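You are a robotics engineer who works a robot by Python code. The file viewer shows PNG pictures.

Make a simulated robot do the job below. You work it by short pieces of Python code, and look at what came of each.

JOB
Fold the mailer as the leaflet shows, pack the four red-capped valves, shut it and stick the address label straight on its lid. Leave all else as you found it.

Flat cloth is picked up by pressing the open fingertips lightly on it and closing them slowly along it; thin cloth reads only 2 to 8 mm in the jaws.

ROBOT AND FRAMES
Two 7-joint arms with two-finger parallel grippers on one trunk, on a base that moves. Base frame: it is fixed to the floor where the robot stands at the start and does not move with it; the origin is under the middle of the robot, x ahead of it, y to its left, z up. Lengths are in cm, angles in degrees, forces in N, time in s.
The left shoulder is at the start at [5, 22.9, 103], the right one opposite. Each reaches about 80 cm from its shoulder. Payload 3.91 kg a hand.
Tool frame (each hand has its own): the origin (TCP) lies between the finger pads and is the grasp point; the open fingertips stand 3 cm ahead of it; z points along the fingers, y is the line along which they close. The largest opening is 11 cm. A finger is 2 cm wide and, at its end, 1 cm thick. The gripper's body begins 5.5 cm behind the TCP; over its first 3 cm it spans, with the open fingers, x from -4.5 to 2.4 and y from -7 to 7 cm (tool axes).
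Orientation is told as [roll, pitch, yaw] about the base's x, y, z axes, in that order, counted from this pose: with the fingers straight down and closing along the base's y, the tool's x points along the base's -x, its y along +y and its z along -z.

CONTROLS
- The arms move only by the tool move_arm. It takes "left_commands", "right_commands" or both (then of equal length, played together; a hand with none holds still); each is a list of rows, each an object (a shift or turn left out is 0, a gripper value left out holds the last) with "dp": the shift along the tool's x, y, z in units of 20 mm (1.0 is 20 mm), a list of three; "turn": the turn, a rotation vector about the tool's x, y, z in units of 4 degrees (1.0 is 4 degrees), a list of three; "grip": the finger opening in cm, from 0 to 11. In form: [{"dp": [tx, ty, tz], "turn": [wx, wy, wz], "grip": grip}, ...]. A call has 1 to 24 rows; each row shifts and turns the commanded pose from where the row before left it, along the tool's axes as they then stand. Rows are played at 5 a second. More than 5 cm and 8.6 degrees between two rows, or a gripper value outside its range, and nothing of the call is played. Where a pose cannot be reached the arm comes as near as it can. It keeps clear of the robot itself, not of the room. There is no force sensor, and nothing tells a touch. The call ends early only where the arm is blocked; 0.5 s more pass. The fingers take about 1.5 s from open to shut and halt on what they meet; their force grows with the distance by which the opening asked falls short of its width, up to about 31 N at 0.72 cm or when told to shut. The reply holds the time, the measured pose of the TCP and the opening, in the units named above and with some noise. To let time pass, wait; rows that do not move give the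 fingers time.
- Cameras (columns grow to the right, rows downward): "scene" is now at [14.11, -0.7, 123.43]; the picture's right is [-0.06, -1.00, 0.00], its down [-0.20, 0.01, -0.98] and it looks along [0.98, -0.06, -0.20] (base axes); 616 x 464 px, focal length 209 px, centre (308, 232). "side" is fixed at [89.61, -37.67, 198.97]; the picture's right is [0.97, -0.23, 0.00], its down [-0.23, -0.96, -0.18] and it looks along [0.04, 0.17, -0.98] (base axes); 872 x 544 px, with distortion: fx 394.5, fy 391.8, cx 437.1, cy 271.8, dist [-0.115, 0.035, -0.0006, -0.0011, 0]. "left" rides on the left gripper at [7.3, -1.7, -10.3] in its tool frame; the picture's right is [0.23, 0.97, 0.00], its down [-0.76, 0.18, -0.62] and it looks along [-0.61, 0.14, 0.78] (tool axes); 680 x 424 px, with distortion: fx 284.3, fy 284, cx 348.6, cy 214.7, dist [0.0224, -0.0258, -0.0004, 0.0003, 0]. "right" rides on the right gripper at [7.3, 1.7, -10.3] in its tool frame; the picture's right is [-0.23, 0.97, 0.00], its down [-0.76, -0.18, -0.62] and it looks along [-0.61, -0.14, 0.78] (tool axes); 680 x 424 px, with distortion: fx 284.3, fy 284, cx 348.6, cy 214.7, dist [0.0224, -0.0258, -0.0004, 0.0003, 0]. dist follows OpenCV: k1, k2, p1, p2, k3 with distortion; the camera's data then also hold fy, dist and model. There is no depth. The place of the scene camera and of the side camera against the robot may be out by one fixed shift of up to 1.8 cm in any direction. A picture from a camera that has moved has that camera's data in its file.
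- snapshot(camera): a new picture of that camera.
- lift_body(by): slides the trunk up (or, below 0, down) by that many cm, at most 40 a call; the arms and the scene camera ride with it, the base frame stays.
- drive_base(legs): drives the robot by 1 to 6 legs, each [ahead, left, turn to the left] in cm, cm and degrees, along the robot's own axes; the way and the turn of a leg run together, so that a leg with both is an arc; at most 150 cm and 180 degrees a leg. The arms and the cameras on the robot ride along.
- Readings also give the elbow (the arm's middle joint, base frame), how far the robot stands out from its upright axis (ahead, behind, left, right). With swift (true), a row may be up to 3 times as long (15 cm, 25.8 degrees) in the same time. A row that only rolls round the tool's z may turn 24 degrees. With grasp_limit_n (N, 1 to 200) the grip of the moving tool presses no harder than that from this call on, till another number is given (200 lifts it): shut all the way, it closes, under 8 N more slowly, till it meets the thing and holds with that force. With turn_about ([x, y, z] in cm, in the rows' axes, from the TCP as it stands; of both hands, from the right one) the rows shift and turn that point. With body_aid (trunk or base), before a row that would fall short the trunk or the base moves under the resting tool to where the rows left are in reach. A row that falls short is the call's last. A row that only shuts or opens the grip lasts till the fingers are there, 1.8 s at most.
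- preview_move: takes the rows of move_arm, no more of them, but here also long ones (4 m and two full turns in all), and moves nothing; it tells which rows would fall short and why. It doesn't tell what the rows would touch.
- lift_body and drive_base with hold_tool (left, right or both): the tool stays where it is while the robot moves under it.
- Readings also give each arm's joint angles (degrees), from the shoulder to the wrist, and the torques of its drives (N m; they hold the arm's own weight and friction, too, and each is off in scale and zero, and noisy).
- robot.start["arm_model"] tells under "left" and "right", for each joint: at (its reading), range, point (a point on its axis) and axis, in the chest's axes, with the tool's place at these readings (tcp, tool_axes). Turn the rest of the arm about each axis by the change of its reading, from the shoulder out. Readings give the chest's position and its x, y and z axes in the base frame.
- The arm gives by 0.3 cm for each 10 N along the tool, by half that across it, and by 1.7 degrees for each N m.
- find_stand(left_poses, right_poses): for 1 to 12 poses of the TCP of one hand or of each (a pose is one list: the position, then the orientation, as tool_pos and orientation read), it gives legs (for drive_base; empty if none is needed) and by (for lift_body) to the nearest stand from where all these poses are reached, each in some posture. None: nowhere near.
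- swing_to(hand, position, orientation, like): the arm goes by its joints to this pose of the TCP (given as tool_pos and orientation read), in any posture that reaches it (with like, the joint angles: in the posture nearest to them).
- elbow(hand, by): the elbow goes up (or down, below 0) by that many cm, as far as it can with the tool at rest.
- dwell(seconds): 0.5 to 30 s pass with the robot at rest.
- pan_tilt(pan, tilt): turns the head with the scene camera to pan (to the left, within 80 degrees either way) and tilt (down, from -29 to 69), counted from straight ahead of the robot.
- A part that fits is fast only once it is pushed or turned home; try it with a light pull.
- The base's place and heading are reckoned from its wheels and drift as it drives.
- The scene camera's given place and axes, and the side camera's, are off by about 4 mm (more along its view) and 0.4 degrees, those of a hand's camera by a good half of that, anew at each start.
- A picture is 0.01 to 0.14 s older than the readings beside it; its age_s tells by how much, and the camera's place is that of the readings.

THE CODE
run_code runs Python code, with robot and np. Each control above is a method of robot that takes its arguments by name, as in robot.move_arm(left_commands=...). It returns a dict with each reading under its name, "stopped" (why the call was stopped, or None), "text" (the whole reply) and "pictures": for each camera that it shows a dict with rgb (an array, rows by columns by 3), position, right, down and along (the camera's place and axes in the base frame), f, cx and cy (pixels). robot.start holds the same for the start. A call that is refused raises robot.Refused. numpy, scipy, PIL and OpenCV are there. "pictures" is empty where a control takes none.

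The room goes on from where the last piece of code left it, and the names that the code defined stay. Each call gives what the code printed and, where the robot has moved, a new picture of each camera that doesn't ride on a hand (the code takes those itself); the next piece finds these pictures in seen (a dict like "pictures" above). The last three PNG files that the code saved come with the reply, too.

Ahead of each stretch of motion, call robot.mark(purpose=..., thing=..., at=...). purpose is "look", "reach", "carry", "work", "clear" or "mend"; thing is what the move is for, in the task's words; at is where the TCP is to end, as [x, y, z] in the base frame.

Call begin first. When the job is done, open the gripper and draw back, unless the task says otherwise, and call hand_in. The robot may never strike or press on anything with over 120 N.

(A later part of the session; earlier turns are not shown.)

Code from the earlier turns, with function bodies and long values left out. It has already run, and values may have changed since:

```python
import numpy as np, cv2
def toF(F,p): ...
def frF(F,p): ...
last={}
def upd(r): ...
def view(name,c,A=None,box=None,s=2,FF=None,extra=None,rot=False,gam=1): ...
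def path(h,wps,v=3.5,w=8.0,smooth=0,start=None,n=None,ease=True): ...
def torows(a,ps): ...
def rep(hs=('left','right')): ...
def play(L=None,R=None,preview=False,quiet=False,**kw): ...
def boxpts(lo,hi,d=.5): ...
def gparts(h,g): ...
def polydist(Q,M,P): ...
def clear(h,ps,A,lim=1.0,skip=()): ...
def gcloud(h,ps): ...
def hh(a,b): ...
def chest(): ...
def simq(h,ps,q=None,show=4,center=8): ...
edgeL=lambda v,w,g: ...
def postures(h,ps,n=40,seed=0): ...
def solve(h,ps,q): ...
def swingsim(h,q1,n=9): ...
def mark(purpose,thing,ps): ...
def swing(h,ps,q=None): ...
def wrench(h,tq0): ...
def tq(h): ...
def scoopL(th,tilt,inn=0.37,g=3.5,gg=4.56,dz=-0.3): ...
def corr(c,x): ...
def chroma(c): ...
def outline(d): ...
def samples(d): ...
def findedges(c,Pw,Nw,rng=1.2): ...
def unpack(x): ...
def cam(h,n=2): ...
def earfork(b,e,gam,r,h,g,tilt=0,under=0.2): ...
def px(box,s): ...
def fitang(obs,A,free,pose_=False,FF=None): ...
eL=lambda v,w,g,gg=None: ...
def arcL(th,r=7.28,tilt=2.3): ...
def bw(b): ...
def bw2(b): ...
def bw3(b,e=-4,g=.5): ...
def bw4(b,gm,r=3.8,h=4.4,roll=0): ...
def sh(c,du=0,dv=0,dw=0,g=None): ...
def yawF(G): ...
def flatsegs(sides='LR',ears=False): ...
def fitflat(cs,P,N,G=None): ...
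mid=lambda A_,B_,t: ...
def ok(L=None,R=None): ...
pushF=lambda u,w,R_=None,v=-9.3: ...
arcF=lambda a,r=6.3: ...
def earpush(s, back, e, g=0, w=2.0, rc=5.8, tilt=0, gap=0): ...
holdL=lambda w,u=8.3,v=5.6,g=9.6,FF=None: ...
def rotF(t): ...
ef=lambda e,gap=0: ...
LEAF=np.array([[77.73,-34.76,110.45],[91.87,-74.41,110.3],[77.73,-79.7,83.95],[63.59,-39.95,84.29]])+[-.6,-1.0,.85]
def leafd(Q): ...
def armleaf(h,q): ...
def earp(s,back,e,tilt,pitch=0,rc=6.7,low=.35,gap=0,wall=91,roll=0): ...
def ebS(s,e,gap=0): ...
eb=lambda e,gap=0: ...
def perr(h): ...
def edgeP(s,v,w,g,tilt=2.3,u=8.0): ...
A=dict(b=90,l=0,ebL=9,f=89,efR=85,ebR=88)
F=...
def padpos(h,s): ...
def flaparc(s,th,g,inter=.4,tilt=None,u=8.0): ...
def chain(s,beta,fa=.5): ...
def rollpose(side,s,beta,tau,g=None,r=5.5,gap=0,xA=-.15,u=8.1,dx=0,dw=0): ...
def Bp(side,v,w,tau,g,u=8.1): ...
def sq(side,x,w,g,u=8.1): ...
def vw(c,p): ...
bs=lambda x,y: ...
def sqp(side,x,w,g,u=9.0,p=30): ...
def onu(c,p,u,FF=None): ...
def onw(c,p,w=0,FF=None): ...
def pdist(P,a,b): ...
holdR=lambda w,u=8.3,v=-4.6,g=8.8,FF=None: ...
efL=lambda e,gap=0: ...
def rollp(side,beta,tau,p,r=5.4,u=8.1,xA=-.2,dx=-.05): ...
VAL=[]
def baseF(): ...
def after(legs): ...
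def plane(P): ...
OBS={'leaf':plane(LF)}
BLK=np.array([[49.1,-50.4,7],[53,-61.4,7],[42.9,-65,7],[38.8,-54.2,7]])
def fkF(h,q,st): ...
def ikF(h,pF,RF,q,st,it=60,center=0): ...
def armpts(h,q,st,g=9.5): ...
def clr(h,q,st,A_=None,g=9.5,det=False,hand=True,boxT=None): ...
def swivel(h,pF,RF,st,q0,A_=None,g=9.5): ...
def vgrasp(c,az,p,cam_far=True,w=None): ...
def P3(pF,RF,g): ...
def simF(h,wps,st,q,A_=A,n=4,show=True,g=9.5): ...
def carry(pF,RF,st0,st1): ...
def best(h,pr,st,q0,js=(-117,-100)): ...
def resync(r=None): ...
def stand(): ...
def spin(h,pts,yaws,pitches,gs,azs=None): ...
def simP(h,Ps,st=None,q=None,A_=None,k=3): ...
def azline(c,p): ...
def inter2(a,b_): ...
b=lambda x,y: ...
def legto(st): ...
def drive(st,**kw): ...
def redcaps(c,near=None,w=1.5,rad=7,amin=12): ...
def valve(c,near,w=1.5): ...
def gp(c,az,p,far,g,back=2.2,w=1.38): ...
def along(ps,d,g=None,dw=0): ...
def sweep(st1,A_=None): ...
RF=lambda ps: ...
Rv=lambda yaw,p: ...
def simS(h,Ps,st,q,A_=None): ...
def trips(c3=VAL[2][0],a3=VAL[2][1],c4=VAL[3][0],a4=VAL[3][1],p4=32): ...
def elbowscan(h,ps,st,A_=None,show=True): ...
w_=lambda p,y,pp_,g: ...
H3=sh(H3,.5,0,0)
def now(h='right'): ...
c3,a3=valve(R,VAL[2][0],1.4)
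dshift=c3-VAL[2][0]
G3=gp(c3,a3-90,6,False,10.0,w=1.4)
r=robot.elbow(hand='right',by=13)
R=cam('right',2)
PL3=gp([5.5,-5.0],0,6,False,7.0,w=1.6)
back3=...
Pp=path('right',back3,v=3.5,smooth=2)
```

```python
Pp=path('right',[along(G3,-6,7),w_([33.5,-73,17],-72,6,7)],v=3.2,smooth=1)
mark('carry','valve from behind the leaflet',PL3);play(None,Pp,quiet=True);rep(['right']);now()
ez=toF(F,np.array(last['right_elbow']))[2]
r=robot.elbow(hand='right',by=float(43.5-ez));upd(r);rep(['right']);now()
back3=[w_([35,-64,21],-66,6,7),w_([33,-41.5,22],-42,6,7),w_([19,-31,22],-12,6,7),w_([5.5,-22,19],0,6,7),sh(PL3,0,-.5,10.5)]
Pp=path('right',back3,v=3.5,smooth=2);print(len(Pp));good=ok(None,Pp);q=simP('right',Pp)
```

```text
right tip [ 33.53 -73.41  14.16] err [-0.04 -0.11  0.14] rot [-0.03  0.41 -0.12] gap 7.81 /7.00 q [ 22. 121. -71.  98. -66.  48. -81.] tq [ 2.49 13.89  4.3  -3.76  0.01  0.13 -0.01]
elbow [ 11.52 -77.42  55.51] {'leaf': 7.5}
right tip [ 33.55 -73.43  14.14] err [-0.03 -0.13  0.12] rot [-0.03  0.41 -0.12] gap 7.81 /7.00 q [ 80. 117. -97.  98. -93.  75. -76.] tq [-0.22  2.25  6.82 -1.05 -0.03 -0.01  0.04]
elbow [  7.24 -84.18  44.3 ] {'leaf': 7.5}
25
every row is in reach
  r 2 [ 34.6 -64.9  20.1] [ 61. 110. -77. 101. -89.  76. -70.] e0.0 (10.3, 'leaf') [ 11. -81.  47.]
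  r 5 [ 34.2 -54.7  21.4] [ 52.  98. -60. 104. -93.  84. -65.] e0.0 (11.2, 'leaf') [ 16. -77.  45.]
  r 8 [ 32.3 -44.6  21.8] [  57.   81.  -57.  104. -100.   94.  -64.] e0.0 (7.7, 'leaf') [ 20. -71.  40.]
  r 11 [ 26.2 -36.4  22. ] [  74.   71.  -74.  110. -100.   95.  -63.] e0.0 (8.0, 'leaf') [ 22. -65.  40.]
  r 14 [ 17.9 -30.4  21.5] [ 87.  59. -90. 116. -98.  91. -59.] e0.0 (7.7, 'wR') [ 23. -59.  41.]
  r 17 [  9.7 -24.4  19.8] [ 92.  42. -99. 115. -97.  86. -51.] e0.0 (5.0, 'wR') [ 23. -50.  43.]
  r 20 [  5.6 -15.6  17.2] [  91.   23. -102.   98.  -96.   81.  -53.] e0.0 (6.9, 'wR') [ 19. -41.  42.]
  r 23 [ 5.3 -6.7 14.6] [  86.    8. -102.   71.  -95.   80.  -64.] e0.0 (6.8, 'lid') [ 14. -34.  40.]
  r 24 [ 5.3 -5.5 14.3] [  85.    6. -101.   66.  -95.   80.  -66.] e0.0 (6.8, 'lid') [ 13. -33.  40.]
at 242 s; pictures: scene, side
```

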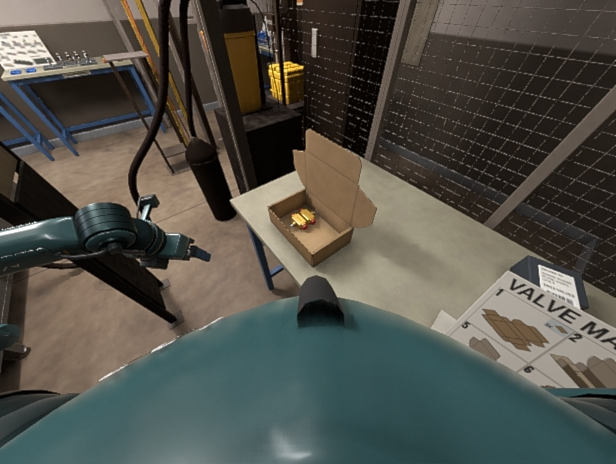

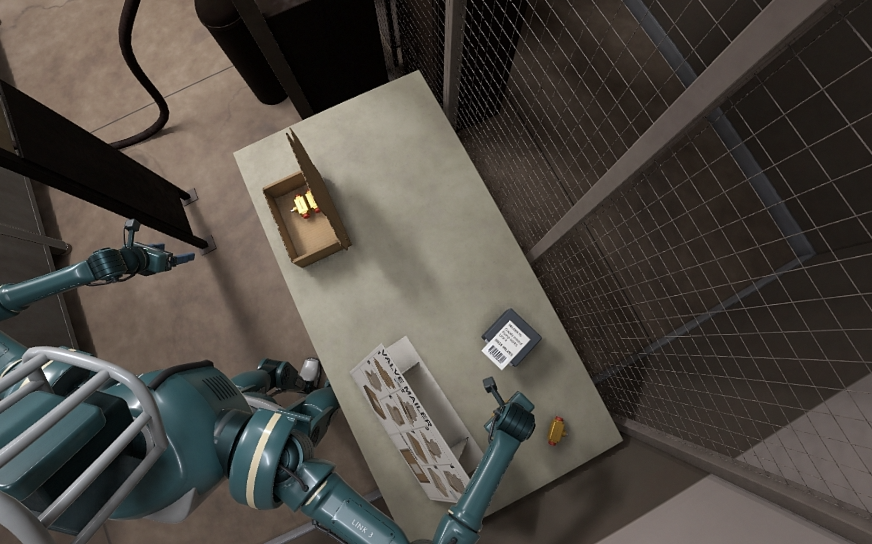

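```python
Pp=path('right',back3,v=3.7,smooth=2);print(len(Pp))
play(None,Pp,quiet=True);rep(['right']);now()
R=cam('right',4);view('a.png',R,A,None,2,gam=.85)
print([(np.round(p,2).tolist(),a) for p,a,_ in redcaps(R,np.array([9,5,1.5]),1.57,9)])
```

```text
24
right tip [ 5.65 -5.4  11.48] err [0.06 0.09 0.17] rot [ 0.2  -0.   -0.16] gap 7.81 /7.00 q [  80.    6.  -91.   67. -104.   87.  -67.] tq [17.34 -0.85  5.83  0.34 -0.18  0.03  0.01]
elbow [ 12.57 -33.61  36.63] {'lid': 7.1, 'tuck': 7.1}
[([7.79, 1.25, 1.57], 410), ([11.8, -0.29, 1.57], 395), ([7.87, 8.63, 1.57], 225), ([11.81, 8.7, 1.57], 174)]
at 247 s; pictures: scene, side, a.png
```

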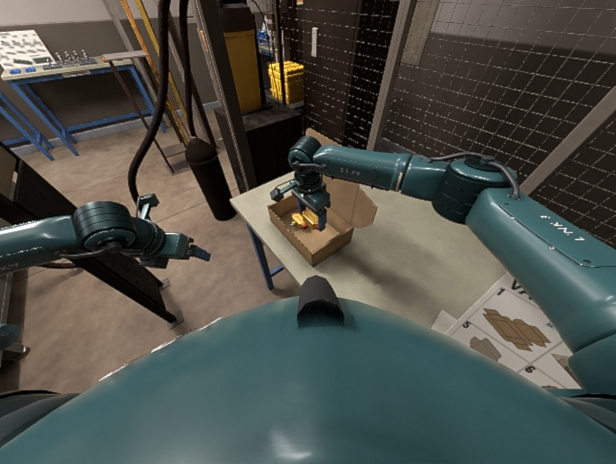

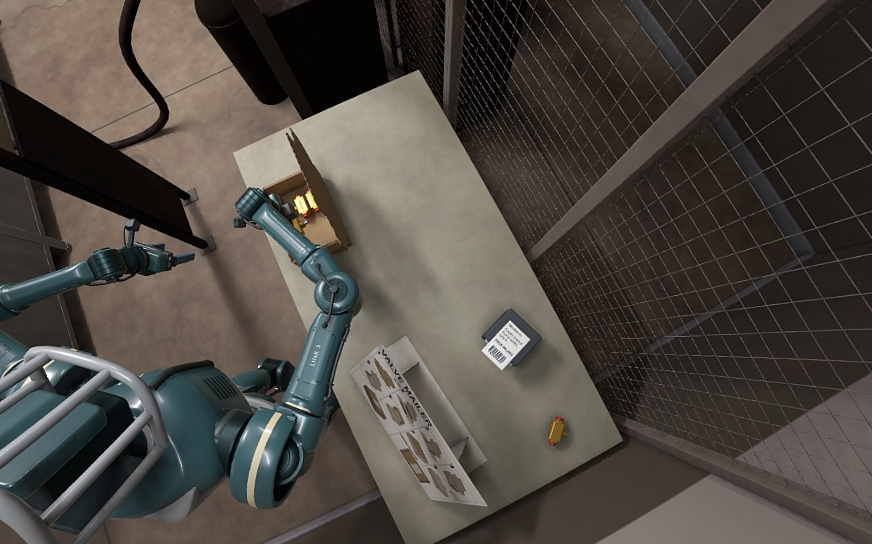

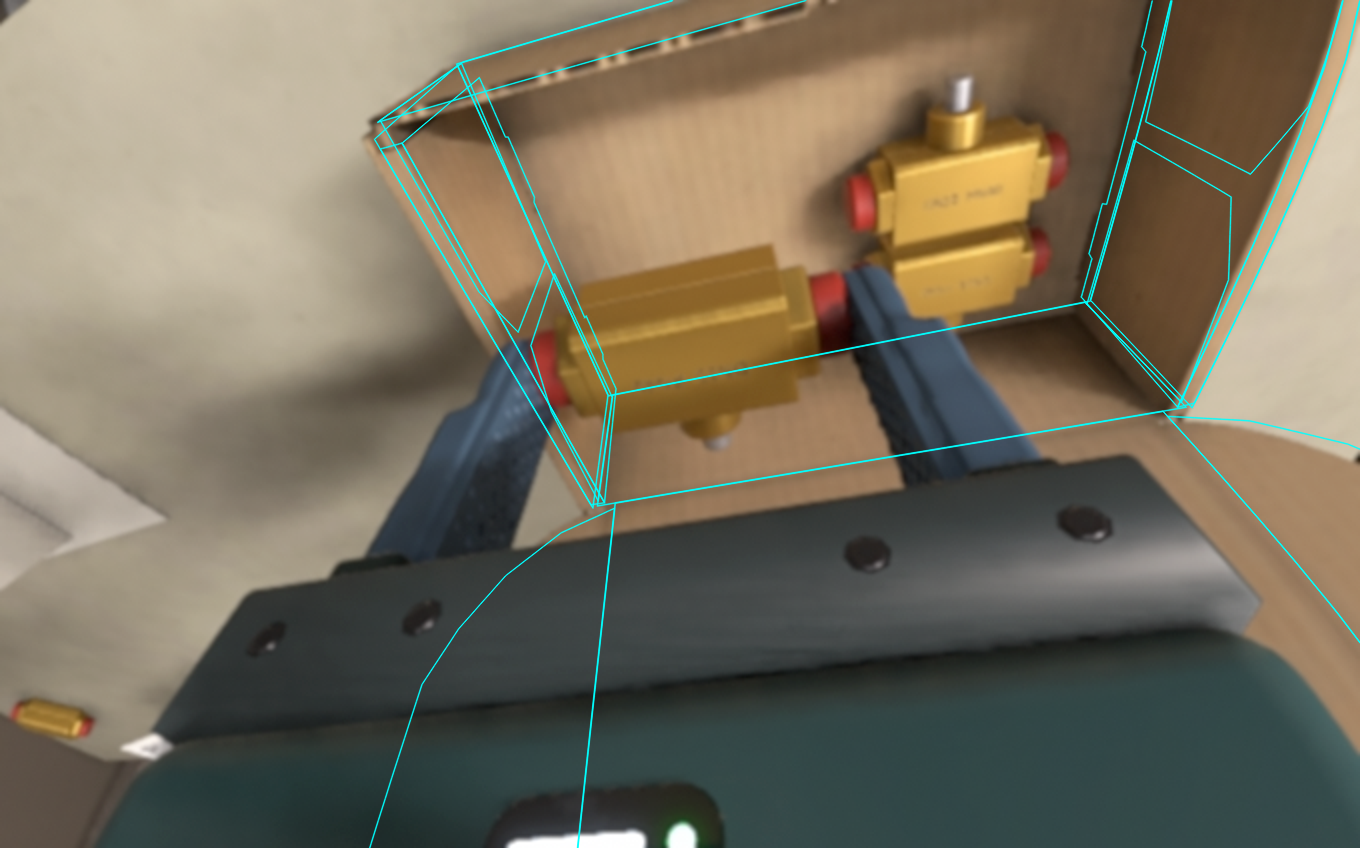

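```python
PL3=gp([5.7,-5.2],0,6,False,7.0,w=1.52)
Pp=path('right',[sh(PL3,0,0,1.5),PL3],v=2.4,smooth=1)
mark('carry','valve from behind the leaflet',PL3)
play(None,Pp+[sh(PL3,g=8.7)],quiet=True);rep(['right']);now()
R=cam('right',2);view('a.png',R,None,None,1.5,gam=.85)
c4e=VAL[3][0]+[-.75,-.9,0];G4=gp(c4e,44.6-90,30,False,10.2);H4=along(G4,-6,10.5,5)
out4=[sh(PL3,0,0,5,8.7),sh(PL3,0,-1,12,8.9),w_([6,-22,20],0,6,10),w_([20,-31,23],-10,8,10.5),w_([35,-44,22],-28,12,10.5),w_([40,-70,20],-42,24,10.5),H4]
Pp=path('right',out4,v=3.7,smooth=2);print(len(Pp));good=ok(None,Pp);q=simP('right',Pp)
for ps in (Pp[-6],Pp[-3],H4,G4): elbowscan('right',ps,stand())
```

```text
right tip [ 5.81 -5.09  0.89] err [0.02 0.11 0.16] rot [ 0.1  -0.   -0.17] gap 8.71 /8.70 q [  70.    1.  -95.   54. -109.   76.  -72.] tq [15.2  -0.8   3.85  0.77 -0.03  0.06  0.03]
elbow [  9.88 -33.23  31.33] {'lid': 6.8, 'tuck': 6.7, 'wR': 6.8}
30
every row is in reach
  r 2 [ 5.5 -5.8 13. ] [ 82.   6. -98.  67. -99.  81. -67.] e0.0 (6.5, 'tuck') [ 13. -34.  38.]
  r 5 [  5.8 -15.2  18.1] [  92.   23. -102.   97.  -95.   82.  -54.] e0.0 (6.5, 'tuck') [ 19. -41.  43.]
  r 8 [ 10.4 -24.5  20.9] [  97.   42. -103.  115.  -94.   84.  -53.] e0.0 (4.1, 'wR') [ 23. -50.  45.]
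  r 11 [ 19.2 -30.8  22.4] [  98.   60. -101.  116.  -96.   88.  -62.] e0.0 (7.5, 'wR') [ 23. -59.  44.]
  r 14 [ 27.7 -37.7  22.5] [ 94.  73. -96. 111. -99.  90. -72.] e0.0 (8.2, 'leaf') [ 22. -66.  43.]
  r 17 [ 34.2 -46.5  21.8] [  86.   85.  -89.  106. -104.   90.  -79.] e0.0 (9.5, 'leaf') [ 19. -72.  42.]
  r 20 [ 37.5 -56.9  21. ] [  72.   98.  -80.  105. -108.   84.  -85.] e0.0 (11.2, 'leaf') [ 15. -78.  43.]
  r 23 [ 39.5 -67.6  19.6] [  55.  109.  -75.  100. -107.   69.  -88.] e0.0 (10.0, 'disp') [ 12. -81.  47.]
  r 26 [ 41.1 -78.   16.5] [  41.  113.  -81.   90. -103.   49.  -91.] e0.0 (11.0, 'leaf') [ 11. -80.  50.]
  r 29 [ 42.1 -84.8  13.5] [ 29. 110. -84.  79. -96.  34. -94.] e0.0 (9.4, 'leaf') [ 13. -79.  50.]
e0.0 [(-20, 31, 2.9), (0, 39, 7.4), (15, 44, 10.4), (30, 49, 12.6), (45, 54, 14.0), (60, 57, 14.2), (80, 60, 14.2)]
e0.0 [(-20, 30, 0.5), (0, 36, 4.0), (15, 41, 6.4), (30, 46, 8.5), (45, 50, 10.1), (60, 53, 11.2), (80, 55, 12.0)]
e0.0 [(-20, 29, -0.5), (0, 35, 2.7), (15, 40, 4.9), (30, 44, 7.0), (45, 48, 8.5), (60, 50, 9.8), (80, 53, 10.9)]
e0.0 [(-20, 26, -4.4), (0, 30, -3.8), (15, 33, -1.8), (30, 36, 0.3), (45, 39, 2.3), (60, 40, 3.9), (80, 42, 5.6)]
at 249 s; pictures: scene, side, a.png
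```

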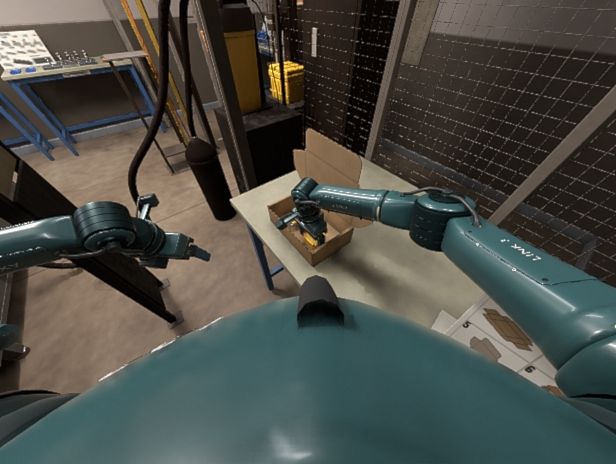

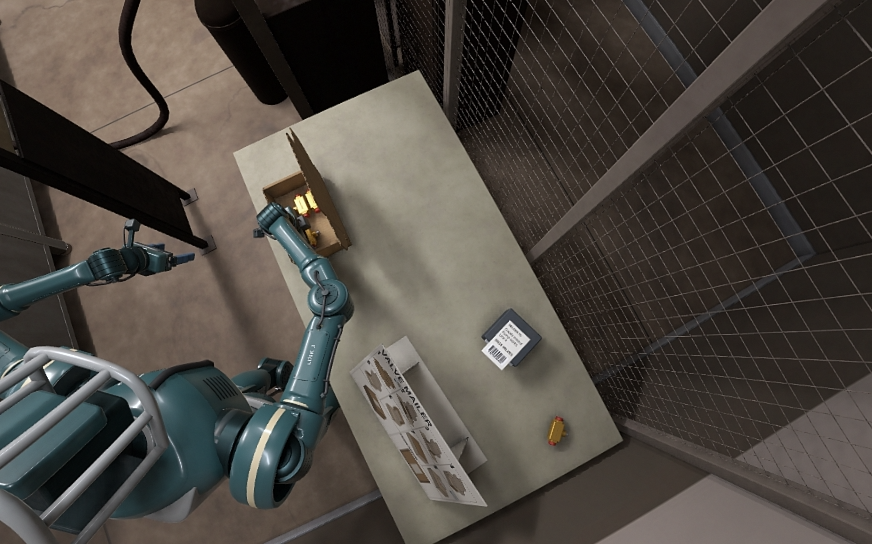

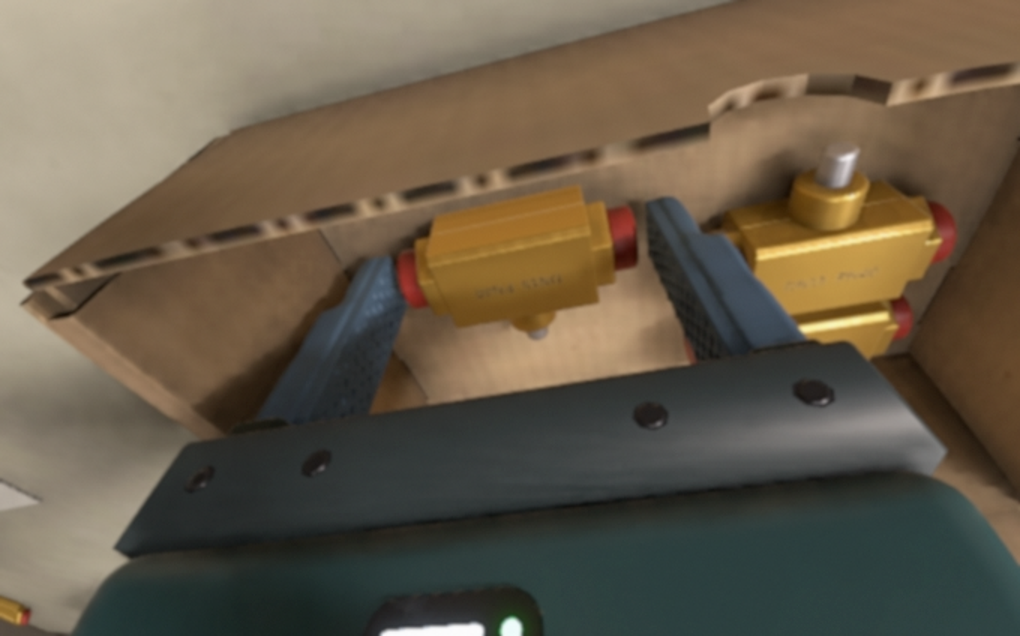

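```python
H4=along(G4,-6,10.5,7);out4[-1]=H4
Pp=path('right',out4,v=3.7,smooth=2);mark('reach','far valve',H4)
play(None,Pp[:18],quiet=True);now();Rlab=cam('right',5);Slab=cam('scene',5)
play(None,Pp[18:],quiet=True);rep(['right']);now()
R=cam('right',4);c4,a4=valve(R,c4e,1.4)
view('a.png',R,None,None,1.5,gam=.8);view('b.png',Rlab,None,None,2,gam=.8);
```

```text
elbow [ 19.65 -72.48  41.83] {}
right tip [ 43.33 -85.93  13.13] err [ 0.18 -0.03  0.25] rot [-0.11  0.26 -0.23] gap 10.5 /10.50 q [  81.  115. -105.   81. -114.   56. -103.] tq [-1.21  2.98  5.43 -1.13 -0.41 -0.01  0.07]
elbow [  8.12 -83.5   43.46] {'leaf': 7.4}
[([47.48, -85.03, 1.4], 327), ([42.49, -90.1, 1.4], 278)]
centre [ 44.99 -87.57   1.4 ] caps apart 7.12 axis 45.5
at 256 s; pictures: scene, side, a.png, b.png
```

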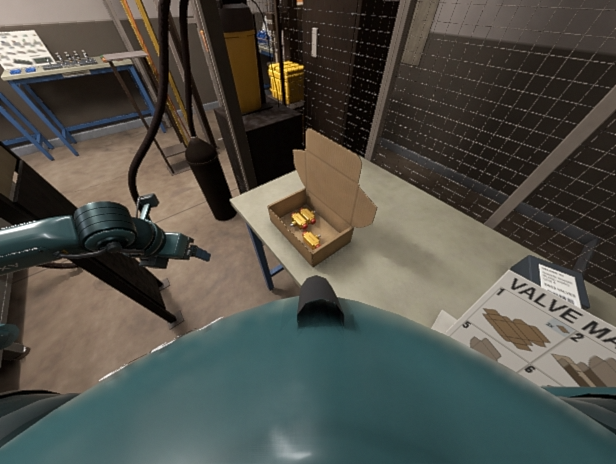

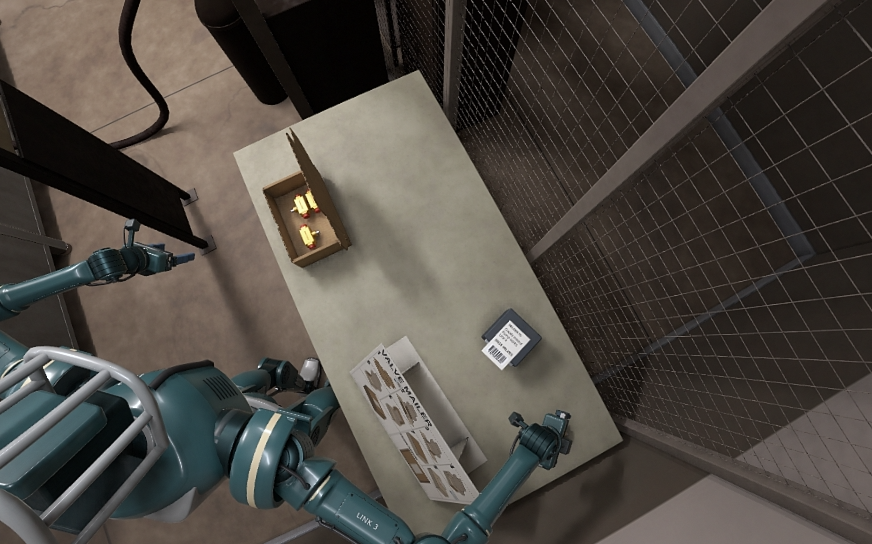

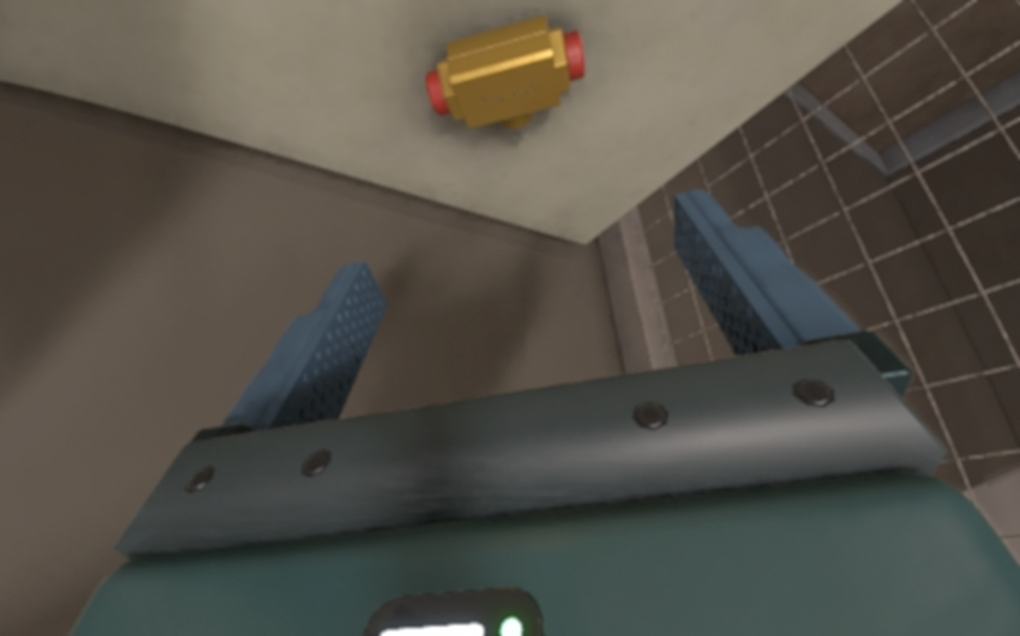

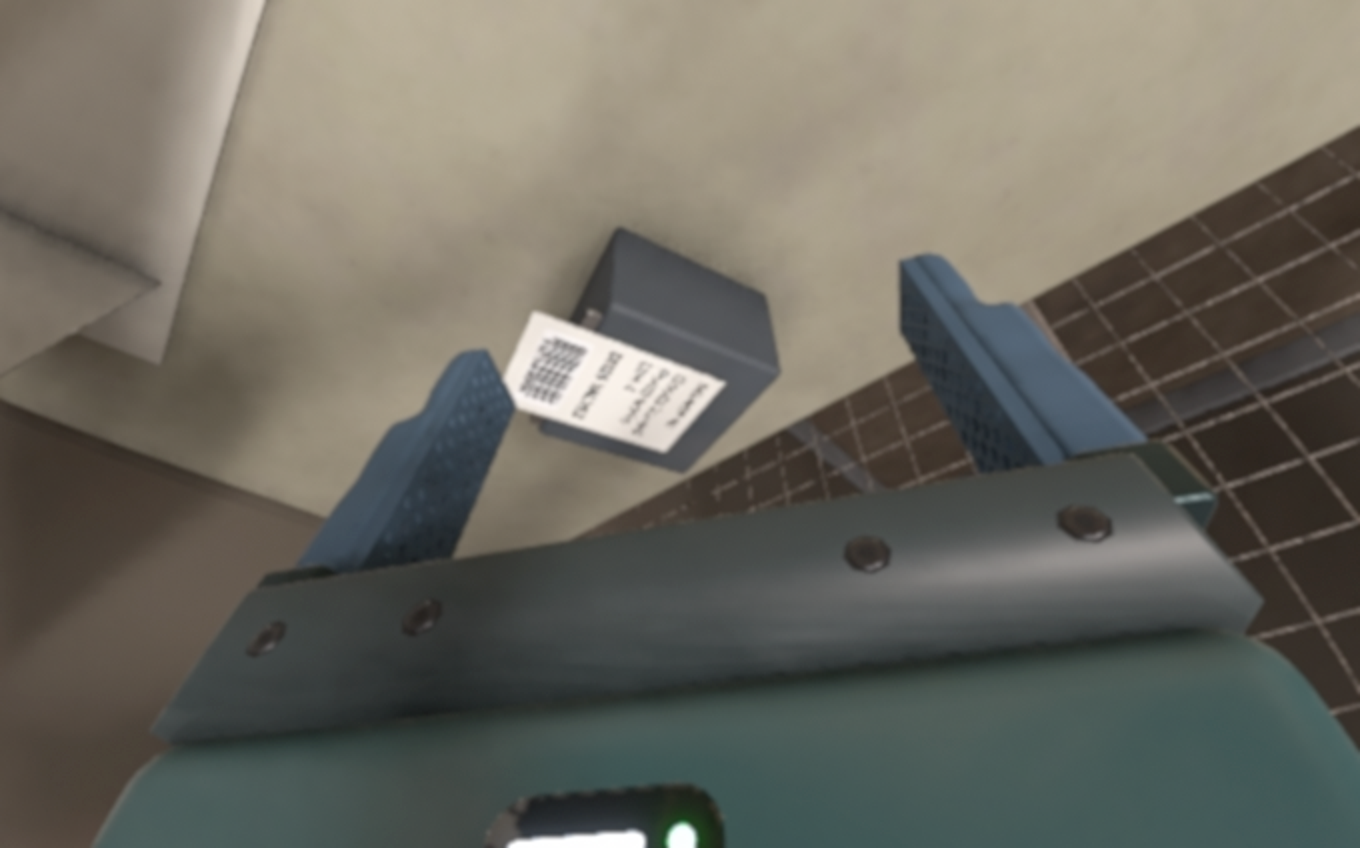

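```python
G4=gp(c4,a4-90,29,False,10.0,w=1.3)
mark('reach','far valve',G4)
r=robot.elbow(hand='right',by=10.5);upd(r);rep(['right']);now()
Pp=path('right',[along(G4,-2.5,10.2,1.5)],v=2.6)
q=simP('right',Pp+[G4],k=2)
if ok(None,Pp+[G4]):
    play(None,Pp,quiet=True);rep(['right']);now()
    q=simP('right',[G4])
```

```text
right tip [ 43.22 -85.94  13.13] err [ 0.06 -0.03  0.24] rot [-0.25  0.11 -0.03] gap 10.5 /10.50 q [ 10. 115. -74.  82. -85.  28. -96.] tq [ 1.83 15.12  1.77 -3.84 -0.11 -0.11  0.  ]
elbow [ 14.39 -75.96  53.7 ] {}
  r 1 [ 42.7 -85.3  11.8] [  7. 109. -74.  76. -85.  25. -97.] e0.0 (9.4, 'leaf') [ 16. -76.  50.]
  r 3 [ 43.2 -85.9   7.7] [  5. 102. -73.  68. -84.  23. -99.] e0.0 (7.3, 'leaf') [ 17. -76.  46.]
  r 5 [ 44.2 -86.8   3.2] [   4.   92.  -71.   57.  -80.   23. -106.] e0.0 (4.4, 'leaf') [ 17. -76.  41.]
every row is in reach
right tip [ 44.46 -86.95   4.41] err [0.08 0.05 0.12] rot [-0.18  0.32 -0.13] gap 10.24 /10.20 q [  8. 100. -76.  68. -86.  24. -99.] tq [ 1.26 14.88  1.25 -4.19 -0.23 -0.16  0.09]
elbow [ 16.79 -75.98  45.64] {'leaf': 6.8}
  r 0 [ 44.2 -86.8   3.2] [   8.   92.  -75.   57.  -81.   23. -106.] e0.0 (4.4, 'leaf') [ 17. -76.  41.]
at 260 s; pictures: scene, side
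```

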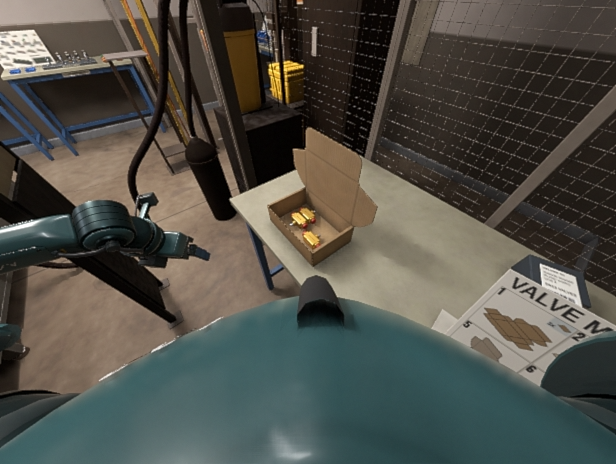

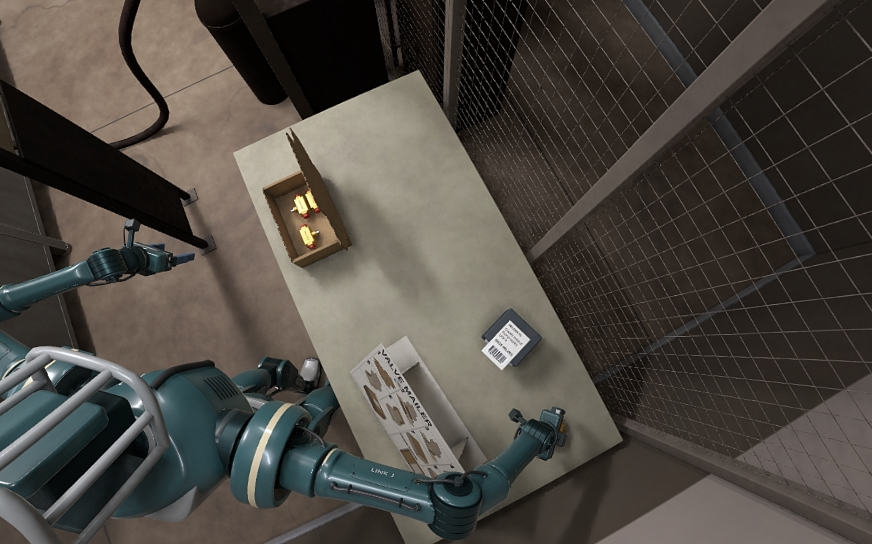

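```python
play(None,path('right',[G4],v=2.0,ease=False)+[sh(G4,g=7.0)],quiet=True);rep(['right']);now()
R=cam('right',2);view('a.png',R,None,None,1.5,gam=.8)
PL4=gp([11.75,-5.2],0,24,False,7.0,w=1.68)
if last['right_finger_gap']>7.5:
    mark('carry','far valve',PL4)
    play(None,path('right',[along(G4,-2,7,4),w_([41,-82,18],-44,26,7)],v=3.2,smooth=1),quiet=True);rep(['right']);now()
    ez=toF(F,np.array(last['right_elbow']))[2]
    r=robot.elbow(hand='right',by=float(44.5-ez));upd(r);rep(['right']);now()
    back4=[w_([40,-68,21],-42,22,7),w_([35,-44,22],-28,14,7),w_([20,-31.5,22],-10,14,7),w_([7.5,-22,19],0,19,7),sh(PL4,-.8,-.5,10.5)]
    Pp=path('right',back4,v=3.7,smooth=2);print(len(Pp));good=ok(None,Pp);q=simP('right',Pp);simP('right',[PL4],q=q);print(clear('right',PL4,A,1.5))
```

```text
right tip [ 45.13 -87.86   0.79] err [-0.11 -0.01  0.19] rot [-0.18  0.32 -0.13] gap 7.81 /7.00 q [   9.   93.  -76.   58.  -82.   23. -105.] tq [ 1.94 15.51  1.15 -3.73 -0.11 -0.15  0.08]
elbow [ 17.29 -75.79  41.85] {'leaf': 4.6}
right tip [ 41.84 -82.91  15.3 ] err [-0.08  0.    0.  ] rot [-0.05  0.47 -0.05] gap 7.81 /7.00 q [  11.  120.  -72.   87.  -78.   31. -103.] tq [ 1.52 15.83  2.91 -4.85 -0.44 -0.28  0.09]
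elbow [ 12.68 -75.88  55.77] {}
right tip [ 41.84 -82.92  15.26] err [-0.08 -0.01 -0.04] rot [-0.05  0.47 -0.05] gap 7.81 /7.00 q [  78.  117.  -98.   87. -109.   62. -106.] tq [-0.67  3.38  7.   -1.45 -0.57 -0.15  0.02]
elbow [  7.44 -83.8   44.56] {}
26
every row is in reach
  r 2 [ 40.3 -73.   19.9] [  57.  113.  -80.   96. -105.   65.  -94.] e0.0 (12.1, 'leaf') [ 10. -82.  48.]
  r 5 [ 38.7 -62.3  21.1] [  46.  105.  -62.  102. -103.   74.  -86.] e0.0 (11.9, 'leaf') [ 14. -79.  48.]
  r 8 [ 36.4 -51.7  21.7] [  42.   92.  -47.  105. -107.   87.  -81.] e0.0 (10.4, 'leaf') [ 18. -75.  43.]
  r 11 [ 31.6 -42.   22. ] [  57.   77.  -56.  109. -110.   97.  -76.] e0.0 (6.4, 'leaf') [ 21. -69.  39.]
  r 14 [ 23.6 -34.6  21.9] [  78.   67.  -80.  117. -107.   97.  -66.] e0.0 (7.2, 'leaf') [ 23. -63.  40.]
  r 17 [ 15.2 -27.8  20.8] [  92.   50.  -99.  119. -105.   92.  -53.] e0.0 (5.1, 'wR') [ 23. -54.  43.]
  r 20 [  8.8 -19.7  18.3] [  96.   27. -108.  108. -104.   87.  -45.] e0.0 (5.3, 'wR') [ 20. -43.  45.]
  r 23 [ 9.5 -9.3 15.3] [  91.   10. -109.   80. -105.   84.  -56.] e0.0 (4.4, 'wR') [ 15. -35.  42.]
  r 25 [10.1 -5.7 14.2] [  88.    4. -108.   67. -107.   83.  -61.] e0.0 (3.8, 'lid') [ 12. -33.  40.]
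  r 0 [10.9 -5.2  3.7] [  75.   -1. -109.   51. -115.   74.  -65.] e0.0 (3.9, 'lid') [  9. -32.  33.]
{'tip+:table': 0.54, 'tip-:table': 0.54, 'body:aR': 0.9, 'body:iR': 0.9, 'cam:front': 1.1}
at 265 s; pictures: scene, side, a.png
```

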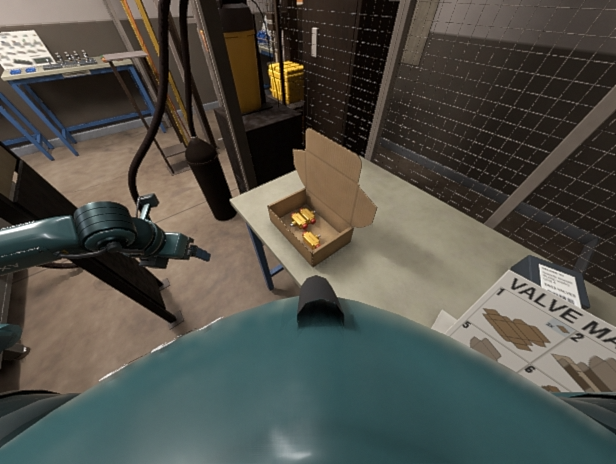

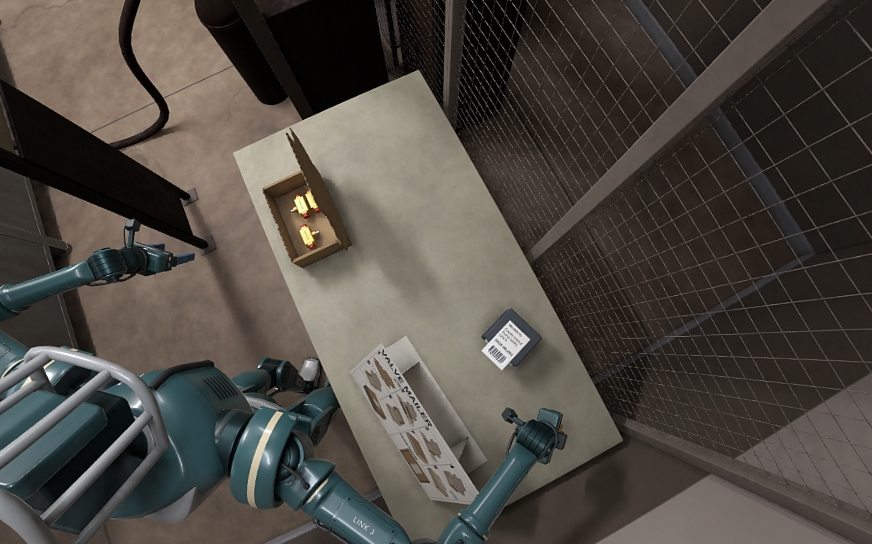

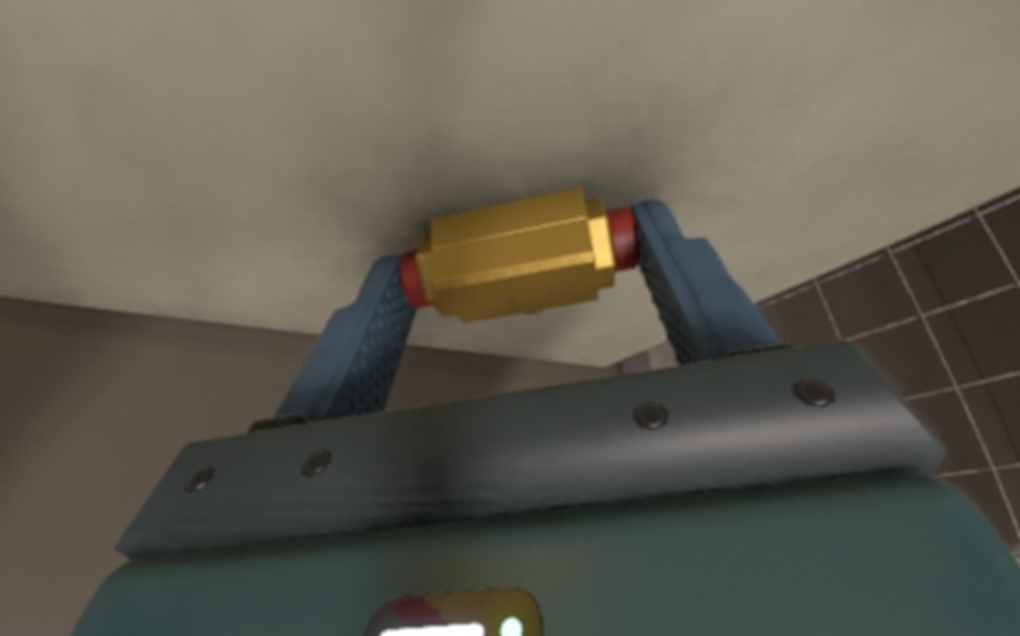

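```python
Pp=path('right',back4,v=4.05,smooth=2);print(len(Pp))
play(None,Pp,quiet=True);rep(['right']);now()
R=cam('right',4);view('a.png',R,A,None,2,gam=.85)
print([(np.round(p,2).tolist(),a) for p,a,_ in redcaps(R,np.array([7,0,1.5]),1.57,12)])
```

```text
24
right tip [11.32 -5.87 11.66] err [ 0.06 -0.17  0.21] rot [ 0.18  0.3  -0.2 ] gap 7.81 /7.00 q [  79.    6.  -93.   68. -120.   92.  -65.] tq [17.38 -0.48  5.54  0.41 -0.62  0.24  0.  ]
elbow [ 12.76 -33.6   36.13] {'lid': 4.3, 'tuck': 4.8, 'wR': 4.5}
[([11.6, 1.49, 1.57], 617), ([12.25, 9.04, 1.57], 157)]
at 271 s; pictures: scene, side, a.png
```

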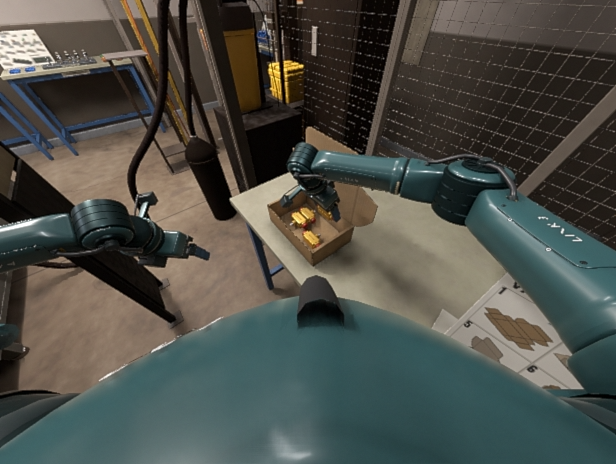

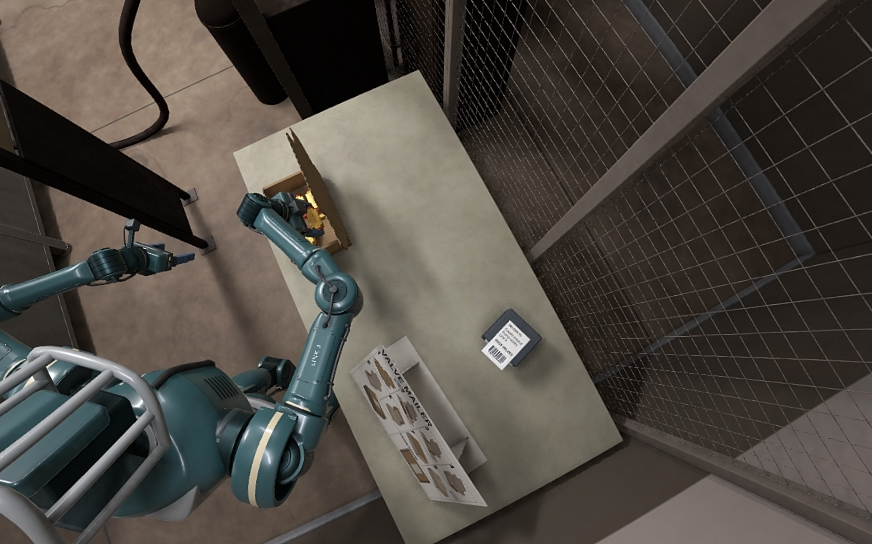

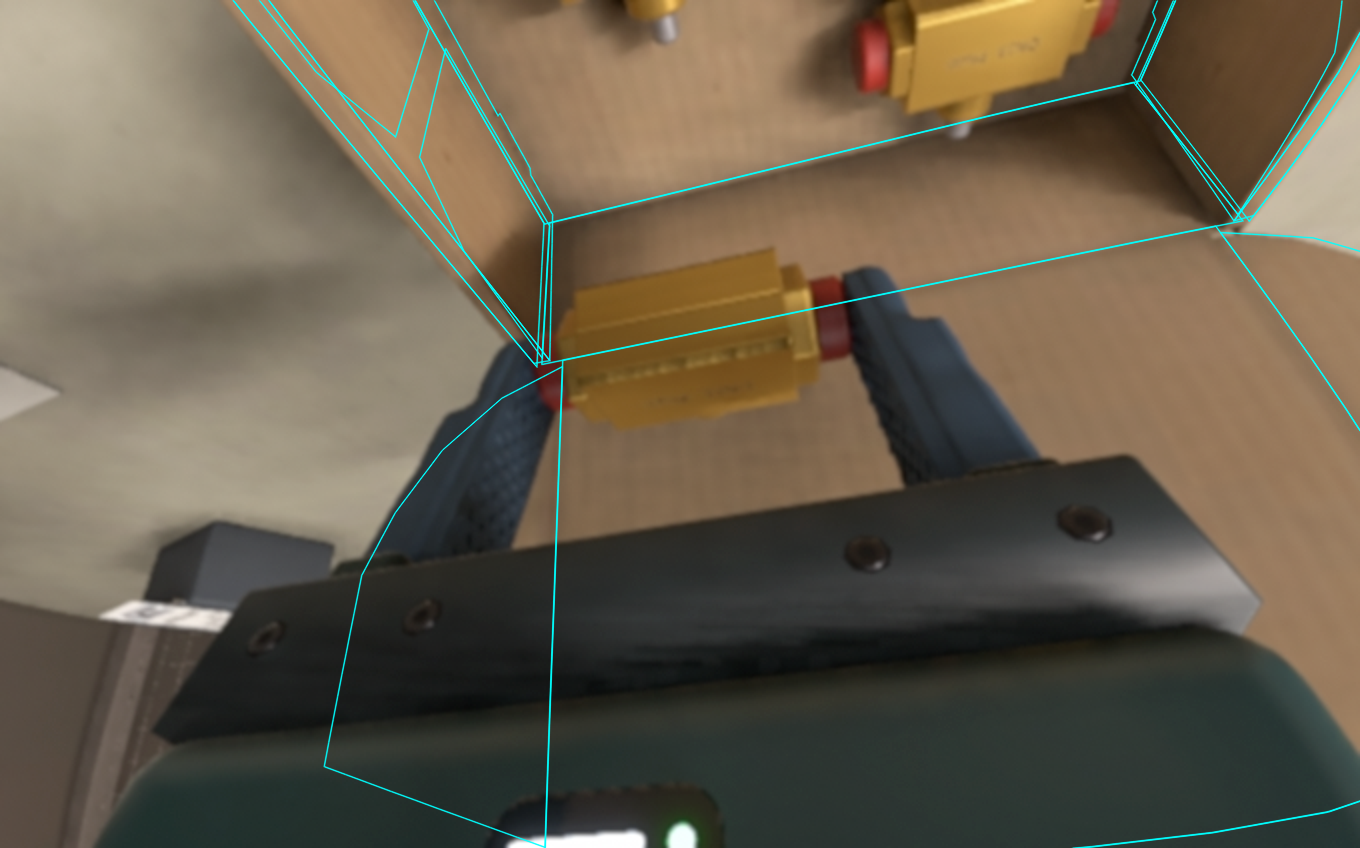

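```python
print(onw(R,(333,18),1.57),onw(R,(400,89),0))
Rlab2=R
PL4=gp([11.85,-5.15],0,24,False,7.0,w=1.6)
Pp=path('right',[sh(PL4,0,0,5),sh(PL4,0,0,1.3),PL4],v=2.4,smooth=1)
play(None,Pp+[sh(PL4,g=8.7)],quiet=True);rep(['right']);now()
R=cam('right',2);S=cam('scene',4);D=cam('side',6);view('a.png',R,None,None,1.5,gam=.85)
# label corners from hand + overhead pictures
b=lambda x,y:(x/2-.5,y/2-.5)
view('b.png',Rlab,None,(235,100,405,250),7,gam=.8);
```

```text
[ 9.28 -5.01  1.57] [17.08 -0.92  0.  ]
right tip [12.37 -5.08  1.08] err [0.2  0.07 0.21] rot [ 0.    0.2  -0.18] gap 8.69 /8.70 q [  70.    0.  -98.   52. -125.   80.  -68.] tq [15.52 -0.75  3.43  0.63 -0.34  0.24  0.08]
elbow [  9.53 -33.04  30.97] {'lid': 3.5, 'tuck': 6.8, 'wR': 5.7}
at 273 s; pictures: scene, side, a.png, b.png
```

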